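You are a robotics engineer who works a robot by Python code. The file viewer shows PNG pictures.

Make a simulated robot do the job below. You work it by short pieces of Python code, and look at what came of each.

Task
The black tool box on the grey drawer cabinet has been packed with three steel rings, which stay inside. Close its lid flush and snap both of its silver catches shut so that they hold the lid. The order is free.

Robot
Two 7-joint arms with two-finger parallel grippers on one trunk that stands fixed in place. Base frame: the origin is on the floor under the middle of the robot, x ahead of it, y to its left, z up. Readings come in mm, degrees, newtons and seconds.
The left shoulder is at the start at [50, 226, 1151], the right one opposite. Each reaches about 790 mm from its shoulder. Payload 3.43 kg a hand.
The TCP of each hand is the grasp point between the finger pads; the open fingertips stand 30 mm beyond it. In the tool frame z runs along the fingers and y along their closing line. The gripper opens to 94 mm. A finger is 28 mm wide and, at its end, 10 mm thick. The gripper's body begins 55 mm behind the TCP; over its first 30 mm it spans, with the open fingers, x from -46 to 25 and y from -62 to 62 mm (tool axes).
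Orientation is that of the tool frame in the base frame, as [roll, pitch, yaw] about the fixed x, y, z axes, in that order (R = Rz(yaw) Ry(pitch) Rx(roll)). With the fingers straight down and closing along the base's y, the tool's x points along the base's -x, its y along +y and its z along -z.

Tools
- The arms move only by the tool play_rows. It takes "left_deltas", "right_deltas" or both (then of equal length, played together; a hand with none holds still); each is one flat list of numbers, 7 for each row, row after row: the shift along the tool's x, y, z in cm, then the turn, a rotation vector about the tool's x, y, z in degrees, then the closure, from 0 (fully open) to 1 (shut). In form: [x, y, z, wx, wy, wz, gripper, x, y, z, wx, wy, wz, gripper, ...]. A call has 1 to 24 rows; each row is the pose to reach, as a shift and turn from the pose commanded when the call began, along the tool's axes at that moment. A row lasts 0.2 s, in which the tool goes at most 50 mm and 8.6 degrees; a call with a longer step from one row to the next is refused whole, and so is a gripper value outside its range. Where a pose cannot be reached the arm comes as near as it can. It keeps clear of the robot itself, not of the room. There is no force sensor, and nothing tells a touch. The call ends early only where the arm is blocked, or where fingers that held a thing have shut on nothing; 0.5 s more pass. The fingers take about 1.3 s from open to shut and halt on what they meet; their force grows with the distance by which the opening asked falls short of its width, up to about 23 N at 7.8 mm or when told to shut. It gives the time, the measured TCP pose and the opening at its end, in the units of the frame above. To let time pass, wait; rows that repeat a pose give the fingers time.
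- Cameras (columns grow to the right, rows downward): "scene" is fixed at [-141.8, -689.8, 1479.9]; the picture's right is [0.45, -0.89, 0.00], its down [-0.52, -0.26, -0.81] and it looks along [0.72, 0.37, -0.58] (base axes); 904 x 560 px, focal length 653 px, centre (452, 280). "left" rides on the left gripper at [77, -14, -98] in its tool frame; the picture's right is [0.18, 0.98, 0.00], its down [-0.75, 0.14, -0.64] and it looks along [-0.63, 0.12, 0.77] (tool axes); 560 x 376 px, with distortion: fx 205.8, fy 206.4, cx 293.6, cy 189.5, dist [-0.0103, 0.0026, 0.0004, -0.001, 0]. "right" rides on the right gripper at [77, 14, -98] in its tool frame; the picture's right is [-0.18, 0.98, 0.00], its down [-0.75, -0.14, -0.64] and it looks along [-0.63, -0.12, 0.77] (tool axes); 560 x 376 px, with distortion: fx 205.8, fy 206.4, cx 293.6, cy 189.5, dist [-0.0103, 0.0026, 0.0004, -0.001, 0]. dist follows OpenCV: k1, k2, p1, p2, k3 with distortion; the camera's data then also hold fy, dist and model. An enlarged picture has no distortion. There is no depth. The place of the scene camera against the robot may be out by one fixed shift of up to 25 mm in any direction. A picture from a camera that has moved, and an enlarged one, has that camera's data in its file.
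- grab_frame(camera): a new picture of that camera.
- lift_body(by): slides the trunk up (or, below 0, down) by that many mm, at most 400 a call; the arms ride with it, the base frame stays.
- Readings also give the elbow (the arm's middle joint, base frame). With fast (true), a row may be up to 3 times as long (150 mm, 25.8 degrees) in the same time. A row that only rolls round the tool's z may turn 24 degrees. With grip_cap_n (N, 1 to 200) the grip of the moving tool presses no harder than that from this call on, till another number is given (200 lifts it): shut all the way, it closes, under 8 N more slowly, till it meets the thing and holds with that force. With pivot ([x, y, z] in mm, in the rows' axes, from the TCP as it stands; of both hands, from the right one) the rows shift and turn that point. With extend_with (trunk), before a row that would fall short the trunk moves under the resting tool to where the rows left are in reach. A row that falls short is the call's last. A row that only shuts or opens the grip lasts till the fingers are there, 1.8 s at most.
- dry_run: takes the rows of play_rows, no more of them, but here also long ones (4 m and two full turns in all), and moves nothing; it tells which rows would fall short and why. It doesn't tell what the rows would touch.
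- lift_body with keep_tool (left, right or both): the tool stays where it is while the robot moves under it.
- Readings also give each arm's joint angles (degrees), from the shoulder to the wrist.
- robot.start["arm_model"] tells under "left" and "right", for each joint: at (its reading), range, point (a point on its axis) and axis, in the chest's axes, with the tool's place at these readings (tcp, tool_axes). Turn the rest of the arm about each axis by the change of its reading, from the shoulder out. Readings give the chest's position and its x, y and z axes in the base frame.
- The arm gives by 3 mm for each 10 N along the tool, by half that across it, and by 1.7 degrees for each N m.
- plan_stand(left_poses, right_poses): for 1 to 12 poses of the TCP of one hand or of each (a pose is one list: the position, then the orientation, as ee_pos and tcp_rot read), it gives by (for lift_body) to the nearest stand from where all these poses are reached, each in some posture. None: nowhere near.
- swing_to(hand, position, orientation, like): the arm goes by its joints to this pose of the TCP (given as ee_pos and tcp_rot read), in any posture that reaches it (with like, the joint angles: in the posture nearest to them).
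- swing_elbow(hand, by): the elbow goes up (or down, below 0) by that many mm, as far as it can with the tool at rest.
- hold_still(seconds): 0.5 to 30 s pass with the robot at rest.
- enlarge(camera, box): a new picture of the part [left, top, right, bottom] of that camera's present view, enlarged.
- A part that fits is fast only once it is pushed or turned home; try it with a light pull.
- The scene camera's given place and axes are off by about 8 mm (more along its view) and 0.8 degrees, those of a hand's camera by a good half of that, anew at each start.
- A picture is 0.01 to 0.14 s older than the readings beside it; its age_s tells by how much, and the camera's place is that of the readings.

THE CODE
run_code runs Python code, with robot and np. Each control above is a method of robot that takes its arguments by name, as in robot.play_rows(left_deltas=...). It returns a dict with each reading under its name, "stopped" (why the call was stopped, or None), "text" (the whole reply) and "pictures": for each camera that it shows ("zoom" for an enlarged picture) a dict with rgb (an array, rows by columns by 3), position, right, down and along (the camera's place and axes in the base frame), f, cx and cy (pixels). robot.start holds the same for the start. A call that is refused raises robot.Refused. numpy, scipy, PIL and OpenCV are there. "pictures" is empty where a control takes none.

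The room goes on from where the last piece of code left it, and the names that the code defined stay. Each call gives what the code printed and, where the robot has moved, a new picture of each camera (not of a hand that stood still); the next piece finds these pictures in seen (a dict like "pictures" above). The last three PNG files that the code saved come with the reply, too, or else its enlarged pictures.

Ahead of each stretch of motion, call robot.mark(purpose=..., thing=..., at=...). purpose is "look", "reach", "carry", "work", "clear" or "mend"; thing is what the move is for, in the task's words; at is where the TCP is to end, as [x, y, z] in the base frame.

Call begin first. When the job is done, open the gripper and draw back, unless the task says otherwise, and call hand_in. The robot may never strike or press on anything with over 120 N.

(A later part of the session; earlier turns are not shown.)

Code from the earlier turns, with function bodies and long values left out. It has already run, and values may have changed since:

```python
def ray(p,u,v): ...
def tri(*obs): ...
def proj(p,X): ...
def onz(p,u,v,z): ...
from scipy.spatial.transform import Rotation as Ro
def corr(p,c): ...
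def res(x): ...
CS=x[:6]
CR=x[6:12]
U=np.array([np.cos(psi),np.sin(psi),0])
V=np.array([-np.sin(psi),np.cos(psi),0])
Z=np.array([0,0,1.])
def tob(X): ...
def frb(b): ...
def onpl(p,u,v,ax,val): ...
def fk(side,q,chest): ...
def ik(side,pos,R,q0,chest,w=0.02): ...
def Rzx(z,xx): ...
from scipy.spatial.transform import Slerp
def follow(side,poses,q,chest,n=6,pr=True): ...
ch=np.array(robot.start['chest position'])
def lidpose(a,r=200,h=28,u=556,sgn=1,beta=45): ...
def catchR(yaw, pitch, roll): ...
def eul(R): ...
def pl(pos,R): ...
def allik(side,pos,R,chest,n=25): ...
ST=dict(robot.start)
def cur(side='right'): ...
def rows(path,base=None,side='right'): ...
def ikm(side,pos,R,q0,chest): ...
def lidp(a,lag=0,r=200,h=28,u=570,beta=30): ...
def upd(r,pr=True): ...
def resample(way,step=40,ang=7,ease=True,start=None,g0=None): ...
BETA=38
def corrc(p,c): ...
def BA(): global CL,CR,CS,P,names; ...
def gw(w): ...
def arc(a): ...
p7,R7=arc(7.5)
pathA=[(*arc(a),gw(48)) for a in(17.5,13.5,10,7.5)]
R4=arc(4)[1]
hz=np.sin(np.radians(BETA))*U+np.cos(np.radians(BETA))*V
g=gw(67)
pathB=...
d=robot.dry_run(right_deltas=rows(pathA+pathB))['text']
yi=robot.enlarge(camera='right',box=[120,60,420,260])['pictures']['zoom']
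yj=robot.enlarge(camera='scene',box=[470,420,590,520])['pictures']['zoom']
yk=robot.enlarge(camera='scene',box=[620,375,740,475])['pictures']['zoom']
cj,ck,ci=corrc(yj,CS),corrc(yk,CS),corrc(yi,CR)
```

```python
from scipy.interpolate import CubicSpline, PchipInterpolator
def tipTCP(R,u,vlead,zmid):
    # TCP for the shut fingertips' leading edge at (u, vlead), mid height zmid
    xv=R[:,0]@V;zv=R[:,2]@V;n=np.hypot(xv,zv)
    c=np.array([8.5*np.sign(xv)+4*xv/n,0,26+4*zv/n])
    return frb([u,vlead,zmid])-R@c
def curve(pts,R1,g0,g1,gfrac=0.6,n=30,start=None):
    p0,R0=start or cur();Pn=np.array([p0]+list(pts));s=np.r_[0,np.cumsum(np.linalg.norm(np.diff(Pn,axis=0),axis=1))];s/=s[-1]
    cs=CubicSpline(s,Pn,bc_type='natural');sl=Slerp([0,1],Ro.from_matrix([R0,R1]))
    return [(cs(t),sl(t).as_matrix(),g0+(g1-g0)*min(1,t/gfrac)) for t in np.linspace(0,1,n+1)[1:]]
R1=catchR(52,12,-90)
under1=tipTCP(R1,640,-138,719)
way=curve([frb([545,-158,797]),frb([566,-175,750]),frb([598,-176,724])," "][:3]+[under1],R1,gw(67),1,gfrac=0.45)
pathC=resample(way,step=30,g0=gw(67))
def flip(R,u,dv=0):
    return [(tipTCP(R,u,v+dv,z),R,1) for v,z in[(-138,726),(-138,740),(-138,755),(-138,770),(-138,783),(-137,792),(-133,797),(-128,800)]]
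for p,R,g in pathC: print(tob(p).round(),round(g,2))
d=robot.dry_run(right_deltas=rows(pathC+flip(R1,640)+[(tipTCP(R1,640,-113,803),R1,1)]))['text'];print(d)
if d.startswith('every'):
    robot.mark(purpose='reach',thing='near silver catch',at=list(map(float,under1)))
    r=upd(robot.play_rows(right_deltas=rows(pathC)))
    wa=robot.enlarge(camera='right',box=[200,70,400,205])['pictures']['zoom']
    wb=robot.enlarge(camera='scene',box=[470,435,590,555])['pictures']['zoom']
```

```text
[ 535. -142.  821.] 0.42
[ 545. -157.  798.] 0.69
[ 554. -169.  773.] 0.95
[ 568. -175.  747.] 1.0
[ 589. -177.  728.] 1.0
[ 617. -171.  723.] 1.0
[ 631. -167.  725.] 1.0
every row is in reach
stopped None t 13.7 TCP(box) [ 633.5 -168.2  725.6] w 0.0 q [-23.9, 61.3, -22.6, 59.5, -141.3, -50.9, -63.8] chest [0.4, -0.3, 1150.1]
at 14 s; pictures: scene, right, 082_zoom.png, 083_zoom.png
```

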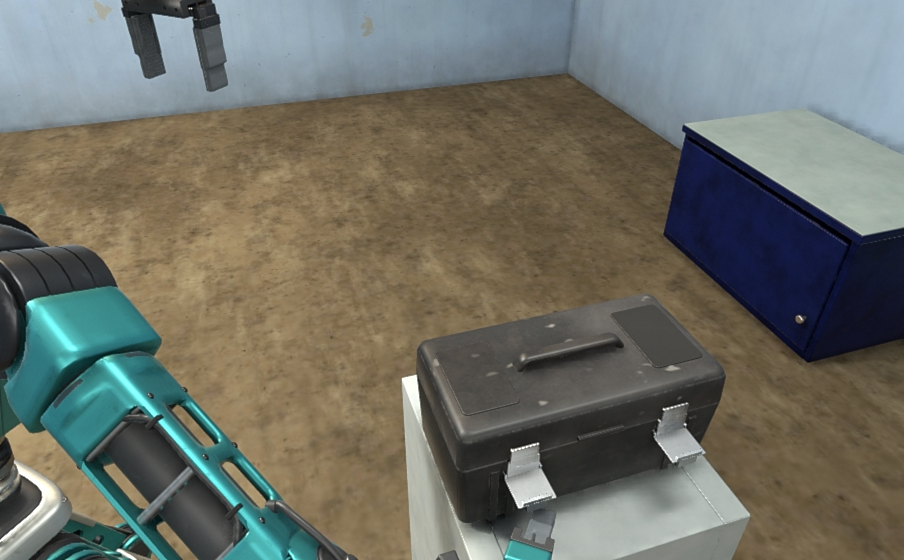

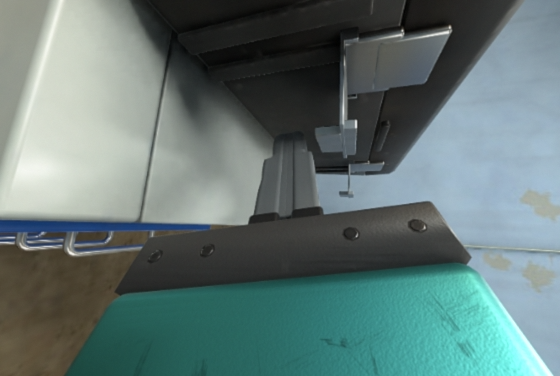

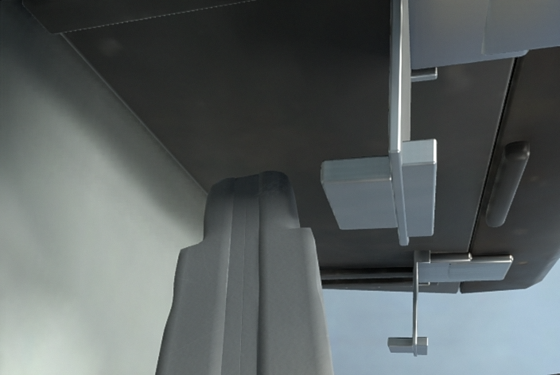

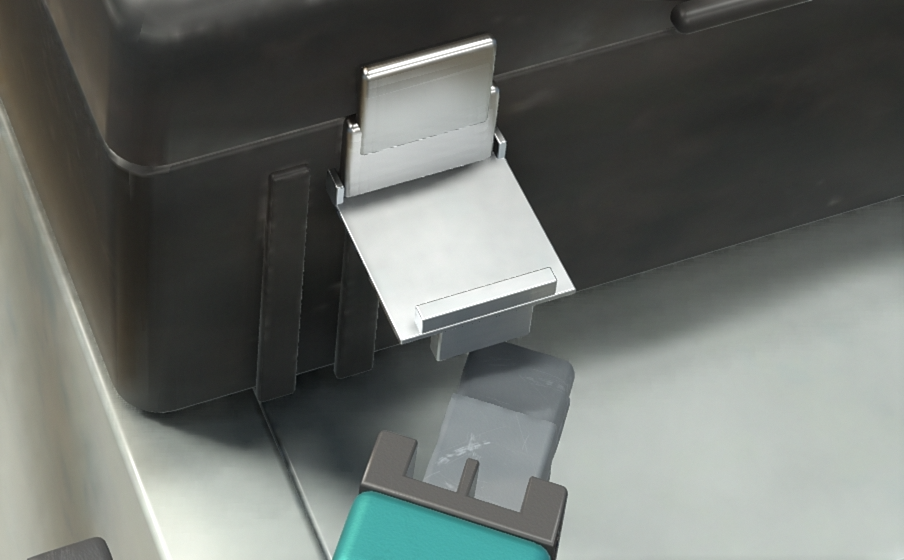

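```python
ca,cb=corrc(wa,CR),corrc(wb,CS)
for n,a,b in[('tab near',(321,181),(438,360)),('tab far',(339,228),(529,333)),('hook out',(436,163),(422,319)),('hook in',(435,140),(417,305)),('flap far',(408,243),(574,290)),('finger',(283,174),(469,353)),('step',(311,228),(452,394)),('cheek far',(437,80),(507,144))]:
    X,e=tri((ca,*a),(cb,*b));p,R=cur();print(n,tob(X).round(1),e,'tool',(R.T@(X-p)).round(1))
wc=robot.enlarge(camera='right',box=[290,10,500,165])['pictures']['zoom']
```

```text
tab near [ 623.2 -147.1  739.9] [1.2, 1.2] tool [21.1 16.2  7. ]
tab far [ 650.6 -146.7  739.6] [1.1, 1.1] tool [-0.3 19.4 24. ]
hook out [ 616.5 -148.1  761.8] [0.7, 0.7] tool [25.6 36.6 -2.3]
hook in [ 617.  -143.5  761.7] [0.8, 0.8] tool [28.2 37.3  1.5]
flap far [ 661.9 -147.7  755.6] [1.3, 1.3] tool [-9.8 36.3 26.7]
finger [ 636.  -139.7  728.4] [2.1, 2.1] tool [15.6  7.8 22.9]
step [ 623.2 -156.8  738.1] [1.2, 1.2] tool [15.  12.8 -0. ]
cheek far [ 661.4 -103.   763.2] [1.0, 1.0] tool [18.2 51.1 59.2]
at 14 s; pictures: 085_zoom.png
```

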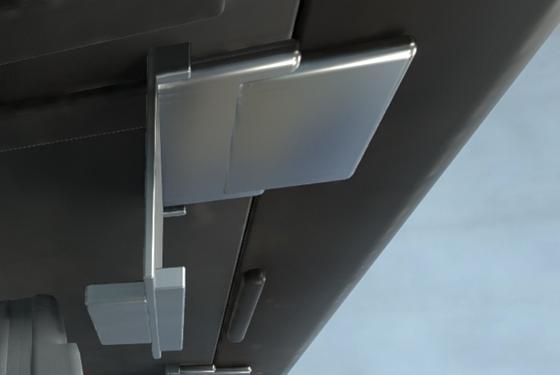

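```python
def flip(R,u,dv=0):
    return [(tipTCP(R,u,v+dv,z),R,1) for v,z in[(-137,727),(-136.5,741),(-136.5,757),(-136.5,772),(-136.5,785),(-135,794),(-131,799),(-126,802),(-122,803),(-119,803.5),(-116.5,804)]]
pathD=flip(R1,639)
robot.mark(purpose='work',thing='near silver catch',at=list(map(float,pathD[-1][0])))
r=upd(robot.play_rows(right_deltas=rows(pathD)));print(tob(pathD[-1][0]).round(1))
wd=robot.enlarge(camera='right',box=[170,60,370,195])['pictures']['zoom']
we=robot.enlarge(camera='scene',box=[470,420,590,520])['pictures']['zoom']
```

```text
stopped None t 16.2 TCP(box) [ 627.8 -145.7  807.2] w 0.0 q [-56.4, 75.7, 1.6, 84.4, -119.6, -45.5, -76.8] chest [-0.8, -0.3, 1150.1]
[ 630.1 -145.7  810.1]
at 16 s; pictures: scene, right, 087_zoom.png, 088_zoom.png
```

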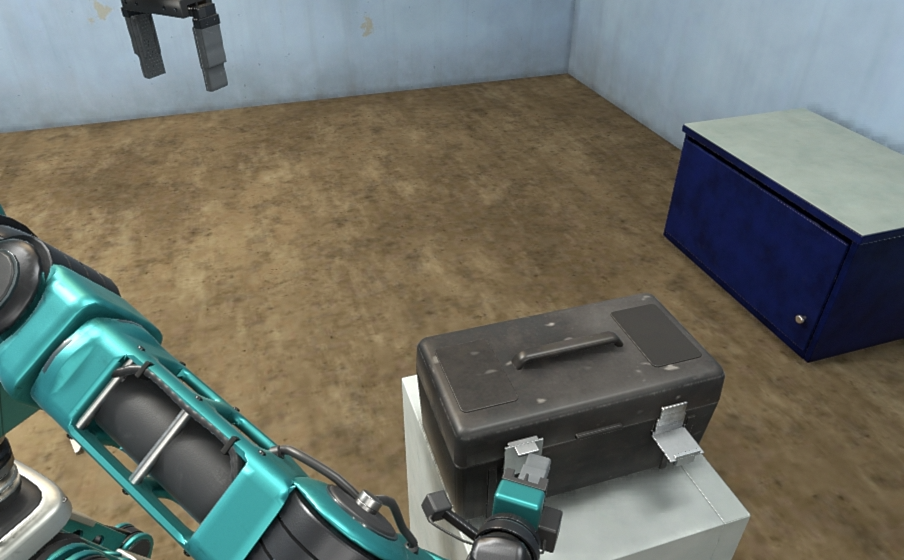

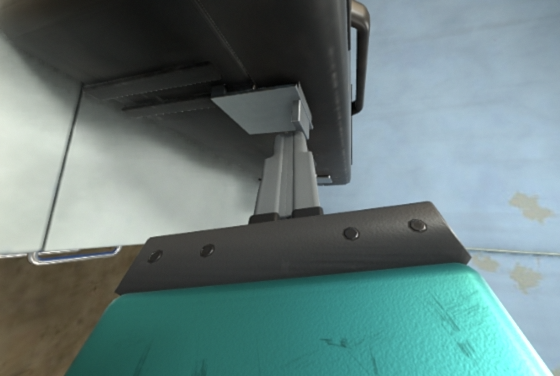

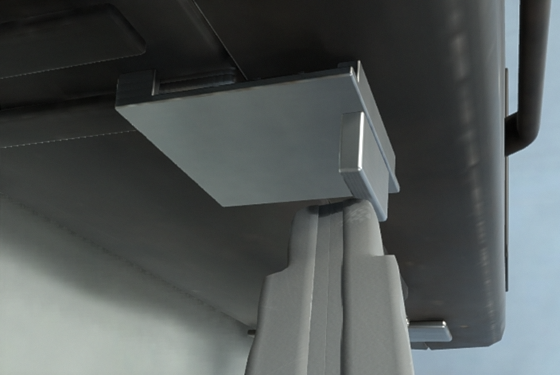

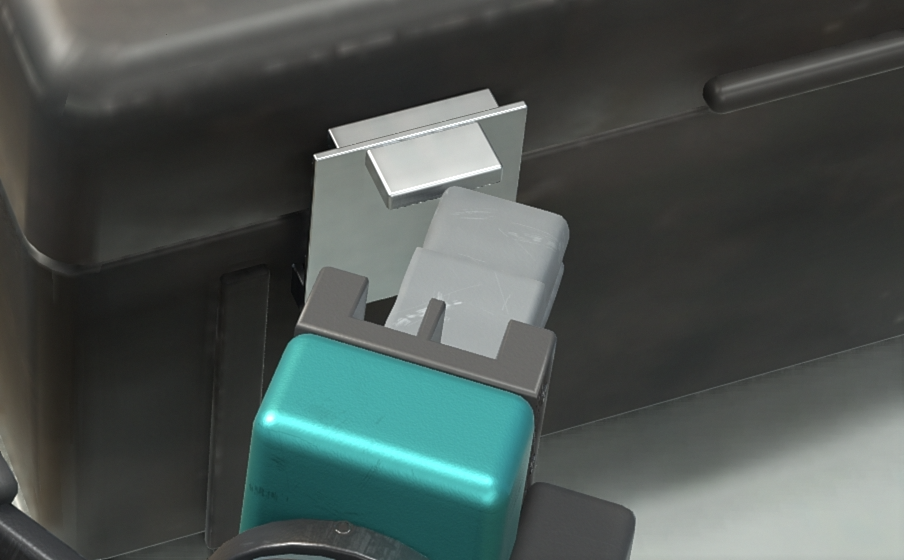

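```python
cd,ce=corrc(wd,CR),corrc(we,CS)
for n,a,b in[('top near',(351,71),(314,157)),('top far',(397,192),(526,103)),('hook near',(359,62),(329,130)),('tab near',(358,170),(390,194)),('tab far',(386,218),(500,165))]:
    X,e=tri((cd,*a),(ce,*b));p,R=cur();print(n,tob(X).round(1),e)
for uu in(609,611):
    print([onpl(cd,*q,0,uu) for q in[(116,108),(350,73),(118,77),(154,71),(154,96)]])
print([onpl(cd,*q,0,662) for q in[(223,206),(393,193)]])
wf=robot.enlarge(camera='right',box=[205,70,315,125])['pictures']['zoom']
wg=robot.enlarge(camera='right',box=[275,72,325,106])['pictures']['zoom']
wh=robot.enlarge(camera='scene',box=[620,375,740,475])['pictures']['zoom']
```

```text
top near [ 608.7 -100.1  813.9] [0.0, 0.0]
top far [ 661.  -100.1  813.2] [0.2, 0.2]
hook near [614.9 -93.6 813.6] [0.1, 0.1]
tab near [ 621.5 -114.2  812.7] [0.1, 0.1]
tab far [ 648.  -114.   813.1] [0.3, 0.3]
[array([ 609. , -100.7,  759.2]), array([ 609. , -100.3,  813.6]), array([609. , -92.9, 758.6]), array([609. , -92.9, 768. ]), array([609. , -99.1, 768.8])]
[array([611. , -99.2, 757.4]), array([611. , -98.8, 813. ]), array([611. , -91.3, 756.9]), array([611. , -91.2, 766.5]), array([611. , -97.5, 767.2])]
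[array([662. , -99.8, 757.7]), array([ 662. , -100. ,  811.8])]
at 16 s; pictures: 090_zoom.png, 091_zoom.png, 092_zoom.png
```

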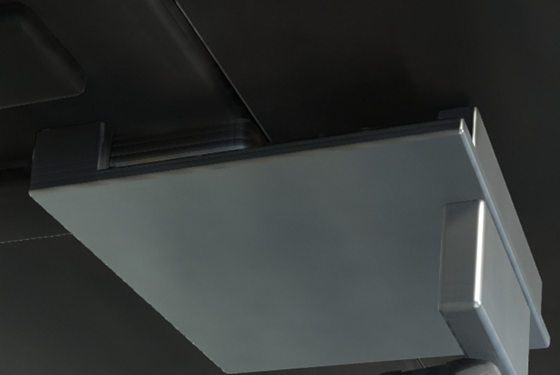

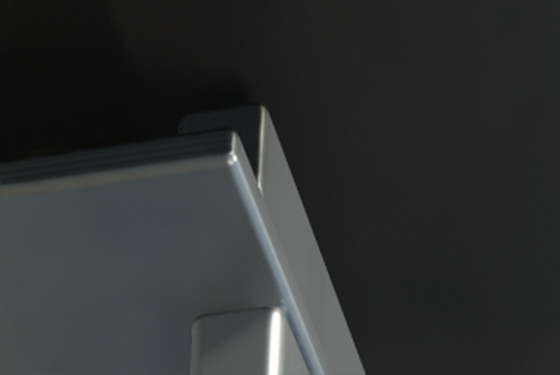

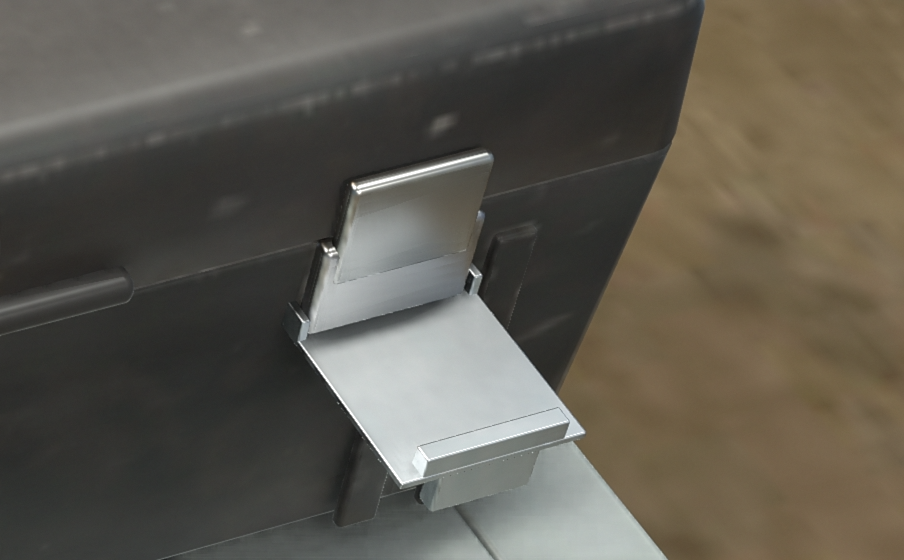

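```python
chh=corrc(wh,CS)
print('flap2',[onpl(chh,*q,2,755.3) for q in[(400,486),(585,432),(299,343),(475,295)]])
qn=np.array(ST['right_joint angles'])
for dz in(-130,-170):
  for cfg in((40,12,-90),(40,20,-90),(35,12,-75),(45,20,-90)):
    R2=catchR(*cfg)
    for qi in([43,70,-77,40,-150,-42,-20.],[10,66,4,47,-58,43,-150.]):
        o=[ikm('right',tipTCP(R2,863,v,z),R2,np.array(qi),ch+[0,0,dz]) for v,z in((-135,720),(-114,809))]
        print(dz,cfg,[(a[0].round().tolist(),a[1],float(a[2])) for a in o])
```

```text
flap2 [array([ 833.3, -145.5,  755.3]), array([ 885.6, -145.2,  755.3]), array([834.2, -99.6, 755.3]), array([885.3, -99.6, 755.3])]
-130 (40, 12, -90) [([49.0, 64.0, -103.0, 24.0, -121.0, -48.0, -35.0], 21.7, 0.0), ([73.0, 81.0, -110.0, 52.0, -131.0, -33.0, -37.0], 33.1, 0.0)]
-130 (40, 12, -90) [([30.0, 46.0, 44.0, 24.0, -90.0, 54.0, -188.0], -15.5, 0.3), ([19.0, 47.0, 34.0, 52.0, -90.0, 48.0, -159.0], 12.8, 0.0)]
-130 (40, 20, -90) [([59.0, 69.0, -111.0, 32.0, -130.0, -41.0, -29.0], 30.0, 0.0), ([93.0, 81.0, -128.0, 53.0, -148.0, -27.0, -21.0], 16.2, 0.0)]
-130 (40, 20, -90) [([26.0, 48.0, 32.0, 32.0, -90.0, 50.0, -173.0], -0.8, 0.0), ([17.0, 54.0, 24.0, 53.0, -90.0, 46.0, -147.0], 24.7, 0.0)]
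-130 (35, 12, -75) [([48.0, 70.0, -96.0, 37.0, -115.0, -40.0, -32.0], 34.6, 0.0), ([66.0, 83.0, -100.0, 58.0, -122.0, -25.0, -34.0], 42.4, 0.0)]
-130 (35, 12, -75) [([23.0, 41.0, 44.0, 37.0, -90.0, 47.0, -165.0], 7.2, 0.0), ([13.0, 47.0, 31.0, 58.0, -90.0, 39.0, -136.0], 35.7, 0.0)]
-130 (45, 20, -90) [([51.0, 59.0, -110.0, 8.0, -135.0, -55.0, -17.0], 5.7, 0.7), ([90.0, 78.0, -129.0, 45.0, -148.0, -37.0, -18.0], 15.7, 0.0)]
-130 (45, 20, -90) [([40.0, 53.0, 28.0, 12.0, -90.0, 57.0, -187.0], -14.9, 0.9), ([24.0, 54.0, 25.0, 45.0, -90.0, 54.0, -156.0], 15.6, 0.0)]
-170 (40, 12, -90) [([58.0, 74.0, -105.0, 39.0, -124.0, -42.0, -38.0], 36.7, 0.0), ([90.0, 85.0, -120.0, 57.0, -142.0, -28.0, -30.0], 22.3, 0.0)]
-170 (40, 12, -90) [([24.0, 45.0, 41.0, 39.0, -90.0, 53.0, -174.0], -2.1, 0.0), ([17.0, 51.0, 32.0, 57.0, -90.0, 47.0, -151.0], 21.2, 0.0)]
-170 (40, 20, -90) [([71.0, 76.0, -117.0, 43.0, -136.0, -36.0, -28.0], 28.2, 0.0), ([116.0, 84.0, -144.0, 57.0, -163.0, -25.0, -8.0], 0.7, 0.0)]
-170 (40, 20, -90) [([20.0, 50.0, 30.0, 43.0, -90.0, 50.0, -161.0], 10.6, 0.0), ([16.0, 59.0, 22.0, 57.0, -90.0, 47.0, -140.0], 31.8, 0.0)]
-170 (35, 12, -75) [([54.0, 77.0, -97.0, 47.0, -118.0, -34.0, -33.0], 45.4, 0.0), ([81.0, 87.0, -108.0, 63.0, -132.0, -20.0, -25.0], 31.7, 0.0)]
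-170 (35, 12, -75) [([18.0, 43.0, 40.0, 47.0, -90.0, 45.0, -152.0], 19.7, 0.0), ([10.0, 53.0, 28.0, 63.0, -90.0, 37.0, -127.0], 45.1, 0.0)]
-170 (45, 20, -90) [([68.0, 72.0, -119.0, 31.0, -137.0, -46.0, -22.0], 26.5, 0.0), ([109.0, 81.0, -141.0, 50.0, -160.0, -34.0, -10.0], 4.2, 0.0)]
-170 (45, 20, -90) [([29.0, 52.0, 29.0, 31.0, -90.0, 57.0, -171.0], 1.1, 0.0), ([23.0, 57.0, 23.0, 50.0, -90.0, 55.0, -149.0], 22.6, 0.0)]
at 16 s; pictures: none, as the robot has not moved
```

```python
R2=catchR(41,12,-90)
mid=frb([705,-190,785])
pathE=resample(curve([frb([640,-170,806]),mid],catchR(45,12,-90),1,1),step=35)
d=robot.dry_run(right_deltas=rows(pathE))['text'];print(d,[tob(a[0]).round() for a in pathE])
under2=tipTCP(R2,861,-134.5,720)
if d.startswith('every'):
    robot.mark(purpose='reach',thing='far silver catch',at=list(map(float,under2)))
    r=upd(robot.play_rows(right_deltas=rows(pathE)))
    r=upd(robot.lift_body(by=-140,keep_tool='right'))
    wi=robot.enlarge(camera='scene',box=[470,420,590,520])['pictures']['zoom']
```

```text
every row is in reach [array([ 634., -161.,  807.]), array([ 658., -183.,  801.]), array([ 689., -189.,  791.]), array([ 705., -190.,  785.])]
stopped None t 17.5 TCP(box) [ 707.3 -185.2  785.9] w 0.0 q [-22.6, 69.4, -20.0, 59.5, -135.5, -45.0, -57.3] chest [-0.5, 0.0, 1150.1]
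stopped None t 23.2 TCP(box) [ 707.9 -185.2  785.9] w 0.0 q [-66.0, 64.9, 43.6, 84.7, -164.1, -27.0, -32.1] chest [-0.6, 0.1, 1013.1]
at 23 s; pictures: scene, right, left, 096_zoom.png
```

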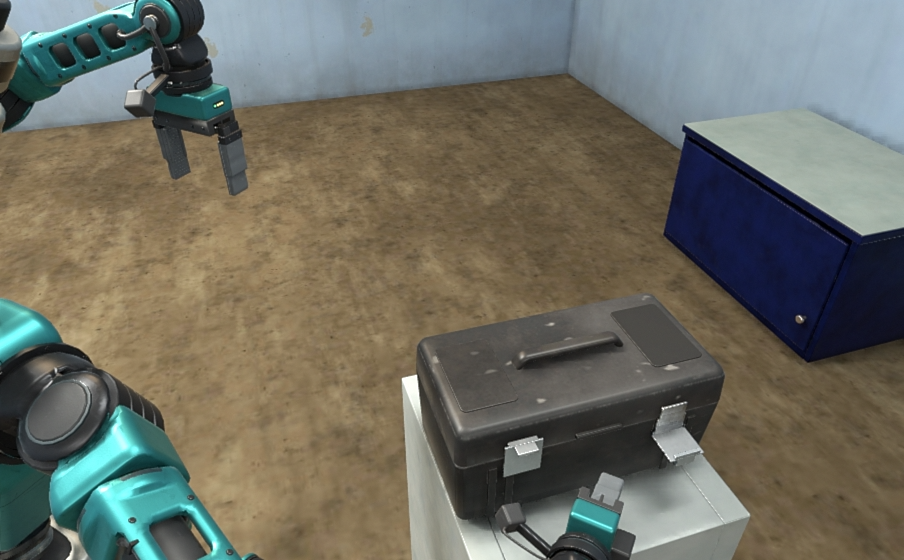

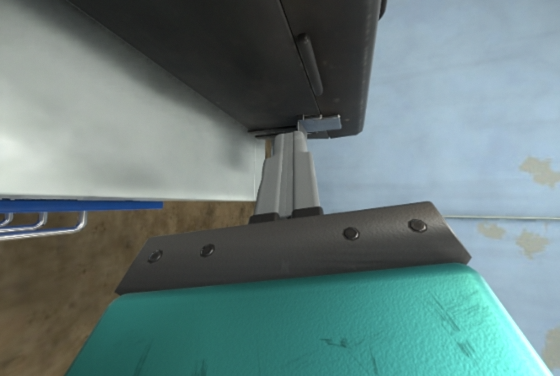

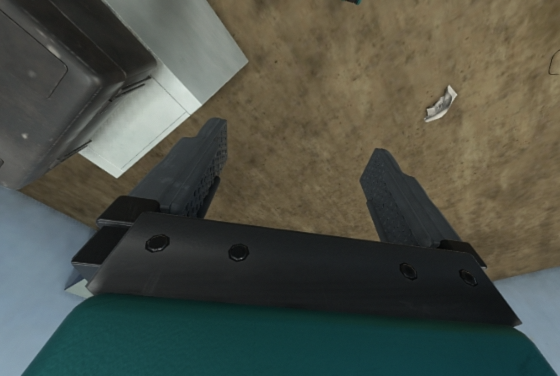

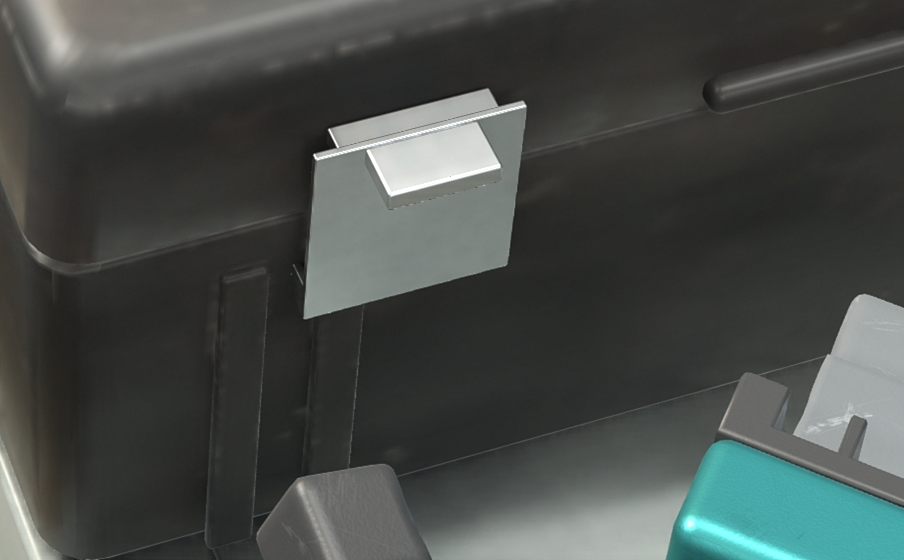

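```python
def flip2(R,u,dv=0):
    return [(tipTCP(R,u,v+dv,z),R,1) for v,z in[(-134,728),(-134,743),(-134,760),(-134,777),(-133.5,791),(-132,800),(-128,805),(-123,808),(-119,809),(-116,809.5),(-114,810)]]
pathF=resample(curve([frb([765,-180,745]),frb([815,-170,727]),under2],R2,1,1),step=32)
print([tob(a[0]).round() for a in pathF])
d=robot.dry_run(right_deltas=rows(pathF+flip2(R2,861)))['text'];print(d)
if d.startswith('every'):
    r=upd(robot.play_rows(right_deltas=rows(pathF)))
    wj=robot.enlarge(camera='right',box=[200,70,400,205])['pictures']['zoom']
    wk=robot.enlarge(camera='scene',box=[620,395,740,505])['pictures']['zoom']
```

```text
[array([ 720., -184.,  776.]), array([ 746., -182.,  757.]), array([ 773., -179.,  741.]), array([ 802., -173.,  730.]), array([ 832., -166.,  726.]), array([ 847., -162.,  726.])]
every row is in reach
stopped None t 25.0 TCP(box) [ 848.5 -161.6  726.3] w 0.0 q [30.5, 64.5, -48.6, 27.2, -165.1, -42.7, -26.1] chest [-0.1, 0.1, 1012.1]
at 25 s; pictures: scene, right, 100_zoom.png, 101_zoom.png
```

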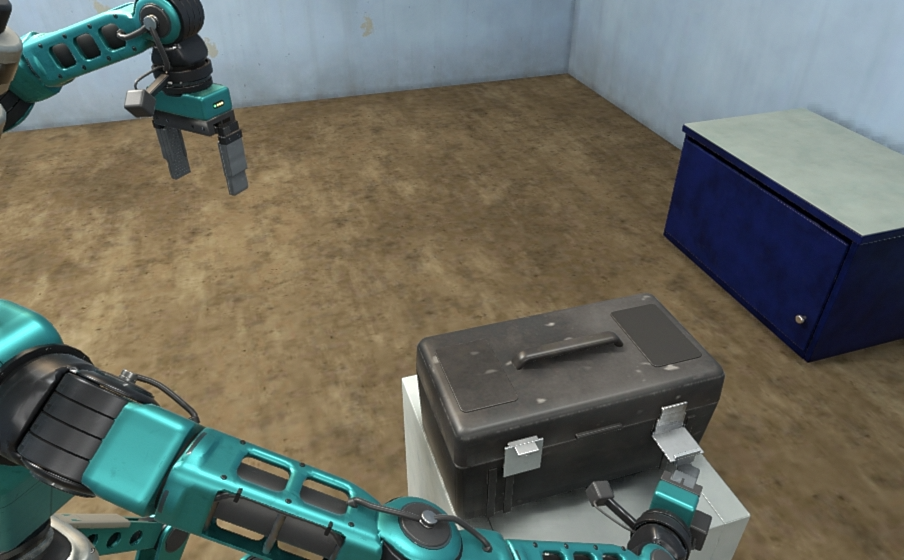

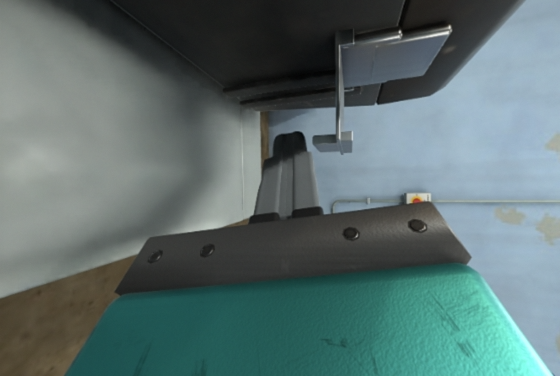

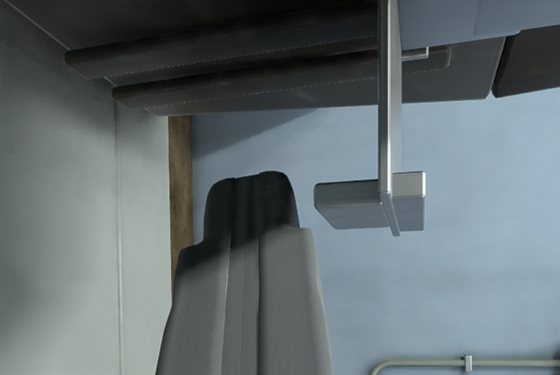

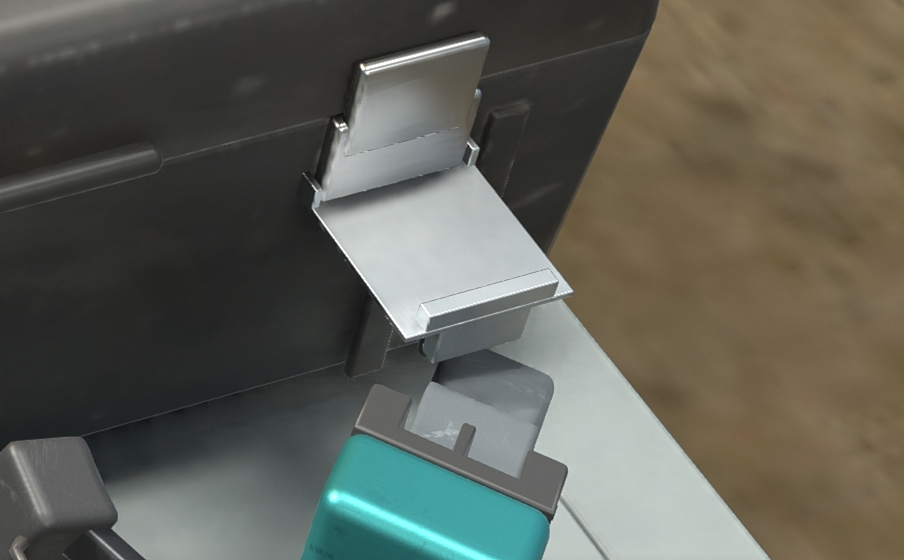

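```python
pathG=flip2(R2,862,dv=0.7)
d=robot.dry_run(right_deltas=rows(pathG))['text'];print(d)
if d.startswith('every'):
    robot.mark(purpose='work',thing='far silver catch',at=list(map(float,pathG[-1][0])))
    r=upd(robot.play_rows(right_deltas=rows(pathG)));print(tob(pathG[-1][0]).round(1))
    wl=robot.enlarge(camera='right',box=[170,60,370,195])['pictures']['zoom']
    wm=robot.enlarge(camera='scene',box=[620,375,740,475])['pictures']['zoom']
```

```text
every row is in reach
stopped None t 27.6 TCP(box) [ 849.5 -146.9  815.3] w 0.0 q [35.1, 81.4, -58.4, 52.2, -155.6, -29.2, -24.6] chest [-0.5, 0.7, 1011.3]
[ 848.5 -140.4  815.9]
at 28 s; pictures: scene, right, 105_zoom.png, 106_zoom.png
```

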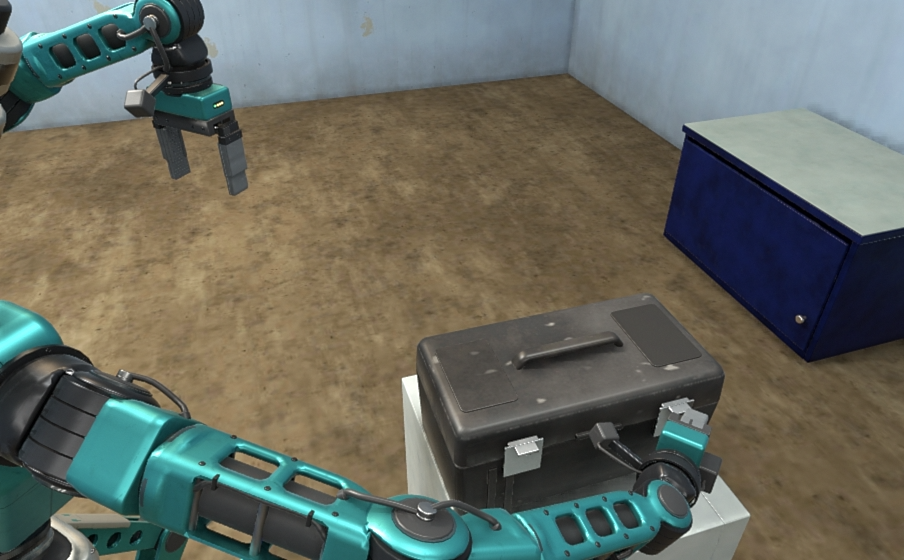

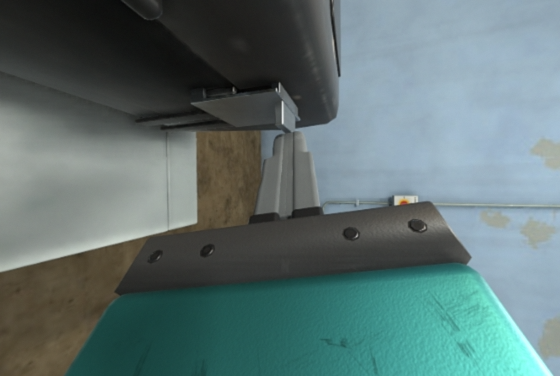

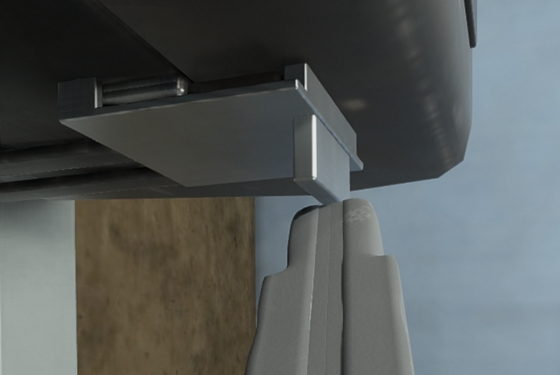

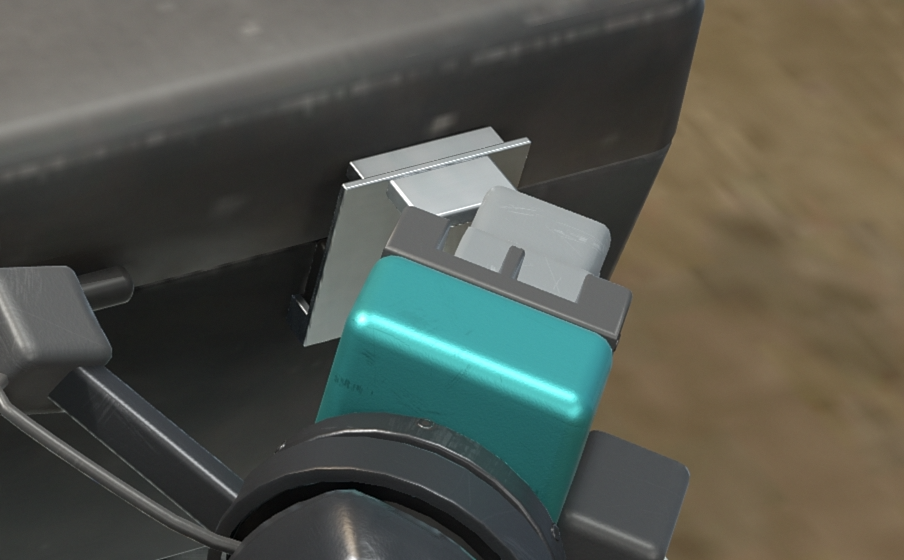

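```python
cl_,cm=corrc(wl,CR),corrc(wm,CS)
for n,a,b in[('top near',(297,85),(343,187)),('top far',(362,169),(530,141)),('bot near',(59,122),(304,346)),('hook near',(305,64),(350,162)),('hook far',(355,133),(492,127))]:
    X,e=tri((cl_,*a),(cm,*b));print(n,tob(X).round(1),e)
print([onpl(cl_,*q,0,833.5) for q in[(59,122),(297,86),(57,83),(97,78),(97,108)]])
print([onpl(cl_,*q,0,885.5) for q in[(184,186),(362,169)]])
cwi=corrc(wi,CS)
print('c1 scene',[onpl(cwi,*q,0,608.7) for q in[(314,157),(304,319)]],[onpl(cwi,*q,1,-100) for q in[(314,157),(304,319),(526,103),(507,265)]])
print('c2 scene',[onpl(cm,*q,0,833.5) for q in[(343,187),(304,346)]],[onpl(cm,*q,1,-100) for q in[(343,187),(304,346),(530,141)]])
print(np.degrees(Ro.from_matrix(cur()[1]@R2.T).as_rotvec()).round(2));print(r['text'])
wn=robot.enlarge(camera='right',box=[185,70,315,135])['pictures']['zoom']
```

```text
top near [ 832.6 -101.   814. ] [0.3, 0.3]
top far [ 885.1 -101.3  813.4] [0.3, 0.3]
bot near [ 834.3 -101.   756.8] [0.6, 0.6]
hook near [839.3 -93.8 813.2] [0.3, 0.3]
hook far [879.4 -93.6 812.8] [0.7, 0.7]
[array([ 833.5, -101.1,  758. ]), array([ 833.5, -100.5,  813.7]), array([833.5, -92.6, 757.7]), array([833.5, -92.9, 768.1]), array([833.5, -99.3, 768. ])]
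[array([ 885.5, -100.9,  756.9]), array([ 885.5, -100.9,  813.4])]
c1 scene [array([ 608.7, -100.1,  813.9]), array([ 608.7, -101.9,  758.4])] [array([ 608.7, -100. ,  813.8]), array([ 609.6, -100. ,  755.8]), array([ 660.9, -100. ,  813.3]), array([ 661.5, -100. ,  755.2])]
c2 scene [array([ 833.5, -100.4,  812.7]), array([ 833.5, -102.2,  757.4])] [array([ 833.9, -100. ,  812.1]), array([ 835.6, -100. ,  754.2]), array([ 886.8, -100. ,  811. ])]
[-0.19  0.11 -0.3 ]
t: 27.6
left_ee_pos: [408.8, -28.0, 1079.9]
left_tcp_rot: [-180.0, 0.1, -180.0]
left_gripper_width: 93.7
left_joint angles: [119.6, 4.6, -80.5, 70.9, -64.5, 109.4, -106.6]
left_elbow: [314.1, 231.6, 1168.7]
right_ee_pos: [496.8, -704.6, 815.3]
right_tcp_rot: [102.1, 0.2, 85.7]
right_gripper_width: 0.0
right_joint angles: [35.1, 81.4, -58.4, 52.2, -155.6, -29.2, -24.6]
right_elbow: [92.5, -522.4, 964.7]
right joints allow a turn about the tool's z of: [200.0, -150.0]
trunk travel left (down, up): [-38.0, 229.0]
chest position: [-0.5, 0.7, 1011.3]
chest axes: [[1.0, 0.0, 0.0005], [0.0, 1.0, 0.0003], [-0.0005, -0.0003, 1.0]]
at 28 s; pictures: 108_zoom.png
```

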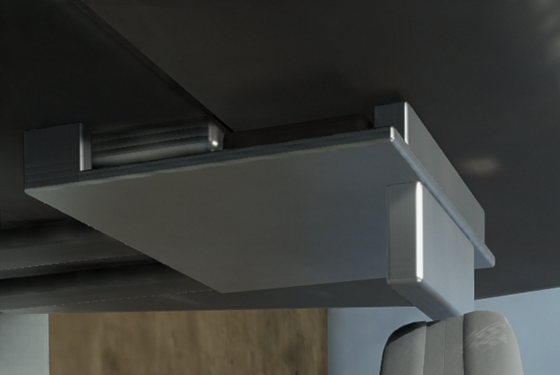

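```python
p,R=cur()
print('lead by kinematics',tob(p+(frb([0,0,0])-tipTCP(R,0,0,0))).round(1),'sharp corner',tob(p+R@[14,0,30]).round(1))
X,e=tri((cl_,365,201),(cm,490,188));print('finger',tob(X).round(1),e)
print('tab',onpl(cl_,315,179,0,846.3))
wo=robot.enlarge(camera='right',box=[265,112,325,152])['pictures']['zoom']
endp=frb([780,-235,880])
pathH=resample(curve([frb([835,-180,822]),endp],catchR(41,14,-90),1,0,gfrac=1.0),step=32,g0=1)
print([(tob(a[0]).round(),round(a[2],2)) for a in pathH]);print(robot.dry_run(right_deltas=rows(pathH))['text'])
```

```text
lead by kinematics [ 863.2 -120.   809.3] sharp corner [ 862.6 -117.2  809. ]
finger [ 861.8 -116.5  819.9] [0.3, 0.3]
tab [ 846.3 -114.7  812.9]
[(array([ 845., -159.,  817.]), 0.9), (array([ 833., -183.,  823.]), 0.7), (array([ 819., -202.,  836.]), 0.49), (array([ 804., -217.,  852.]), 0.29), (array([ 788., -229.,  871.]), 0.09), (array([ 780., -235.,  880.]), 0.0)]
every row is in reach
at 28 s; pictures: scene, 109_zoom.png
```

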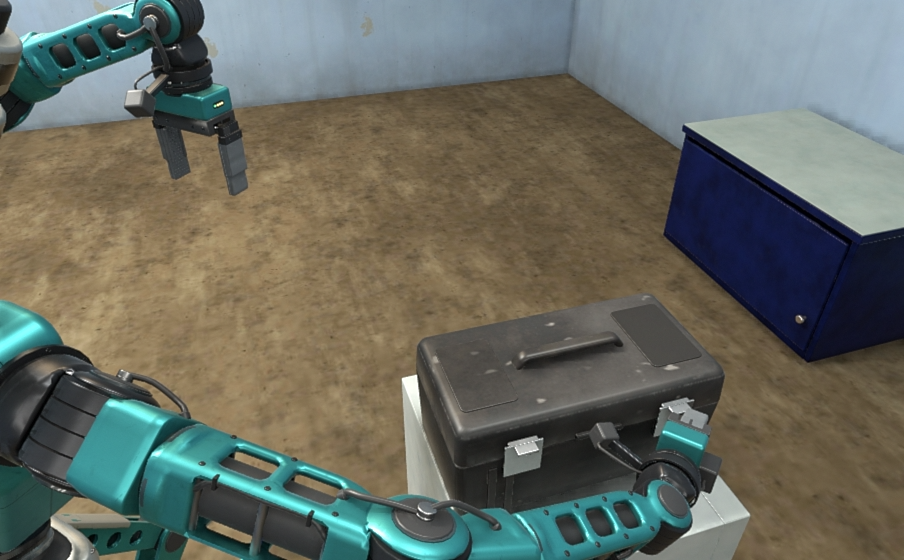

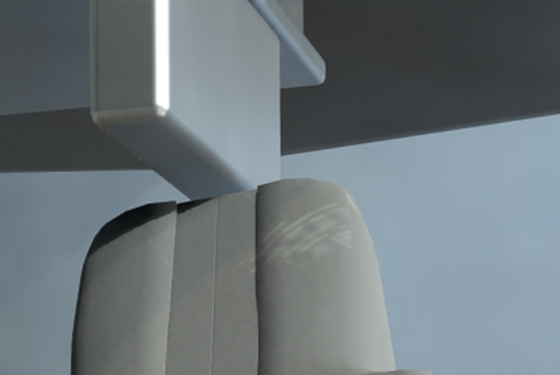

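```python
robot.mark(purpose='clear',thing='far silver catch',at=list(map(float,endp)))
r=upd(robot.play_rows(right_deltas=rows(pathH)))
va=robot.enlarge(camera='scene',box=[400,280,760,540])['pictures']['zoom']
vb=robot.enlarge(camera='scene',box=[620,375,740,475])['pictures']['zoom']
vc=robot.enlarge(camera='scene',box=[470,420,590,520])['pictures']['zoom']
```

```text
stopped None t 29.1 TCP(box) [ 780.1 -230.5  880.2] w 94.1 q [28.9, 106.4, -71.0, 71.8, -130.2, -38.0, -34.0] chest [-0.2, 1.0, 1011.5]
at 29 s; pictures: scene, right, 113_zoom.png, 114_zoom.png, 115_zoom.png
```

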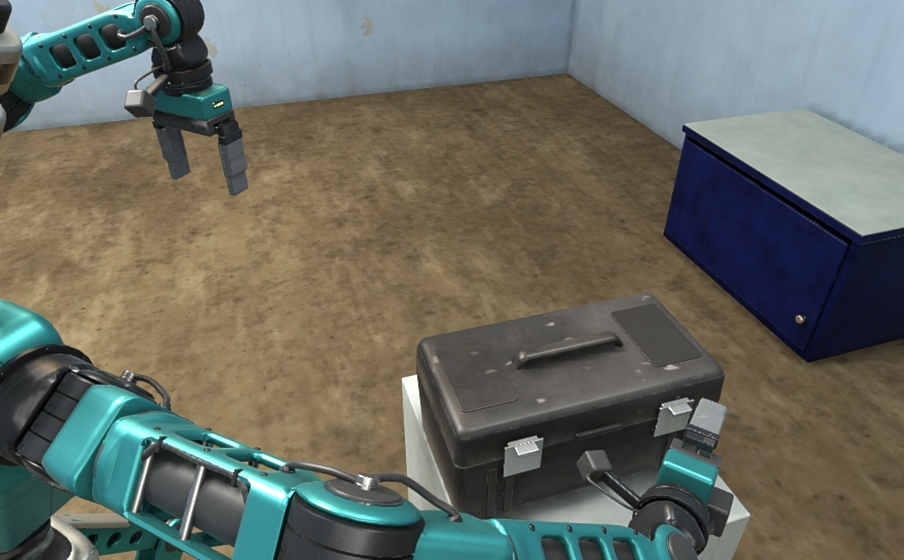

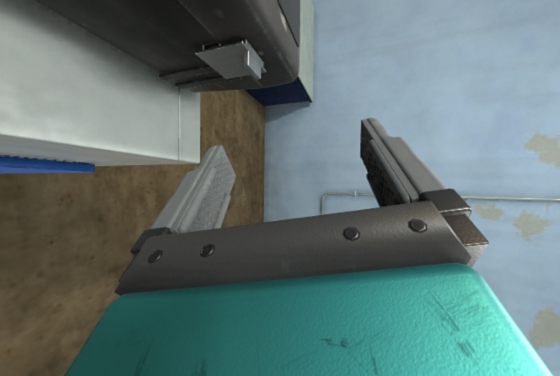

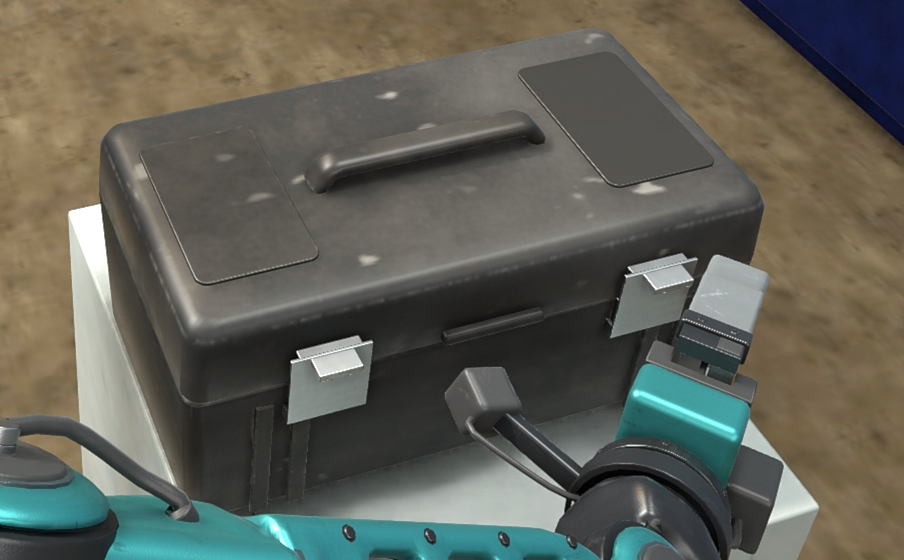

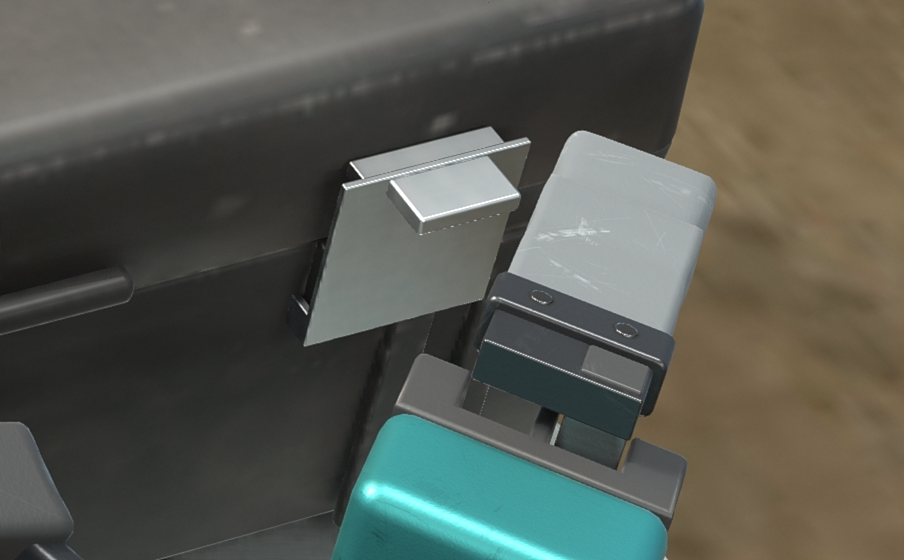

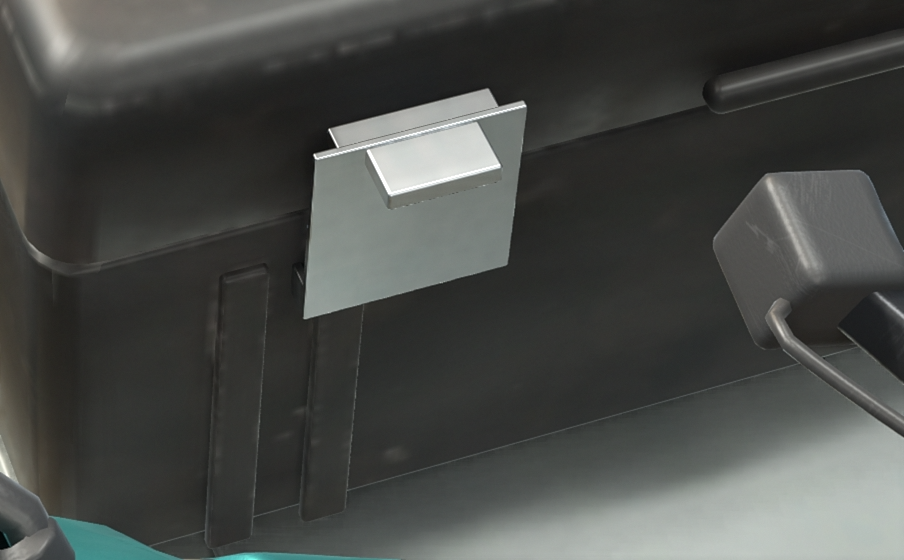

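Request:
hand_in()

```text
Handed in.
```

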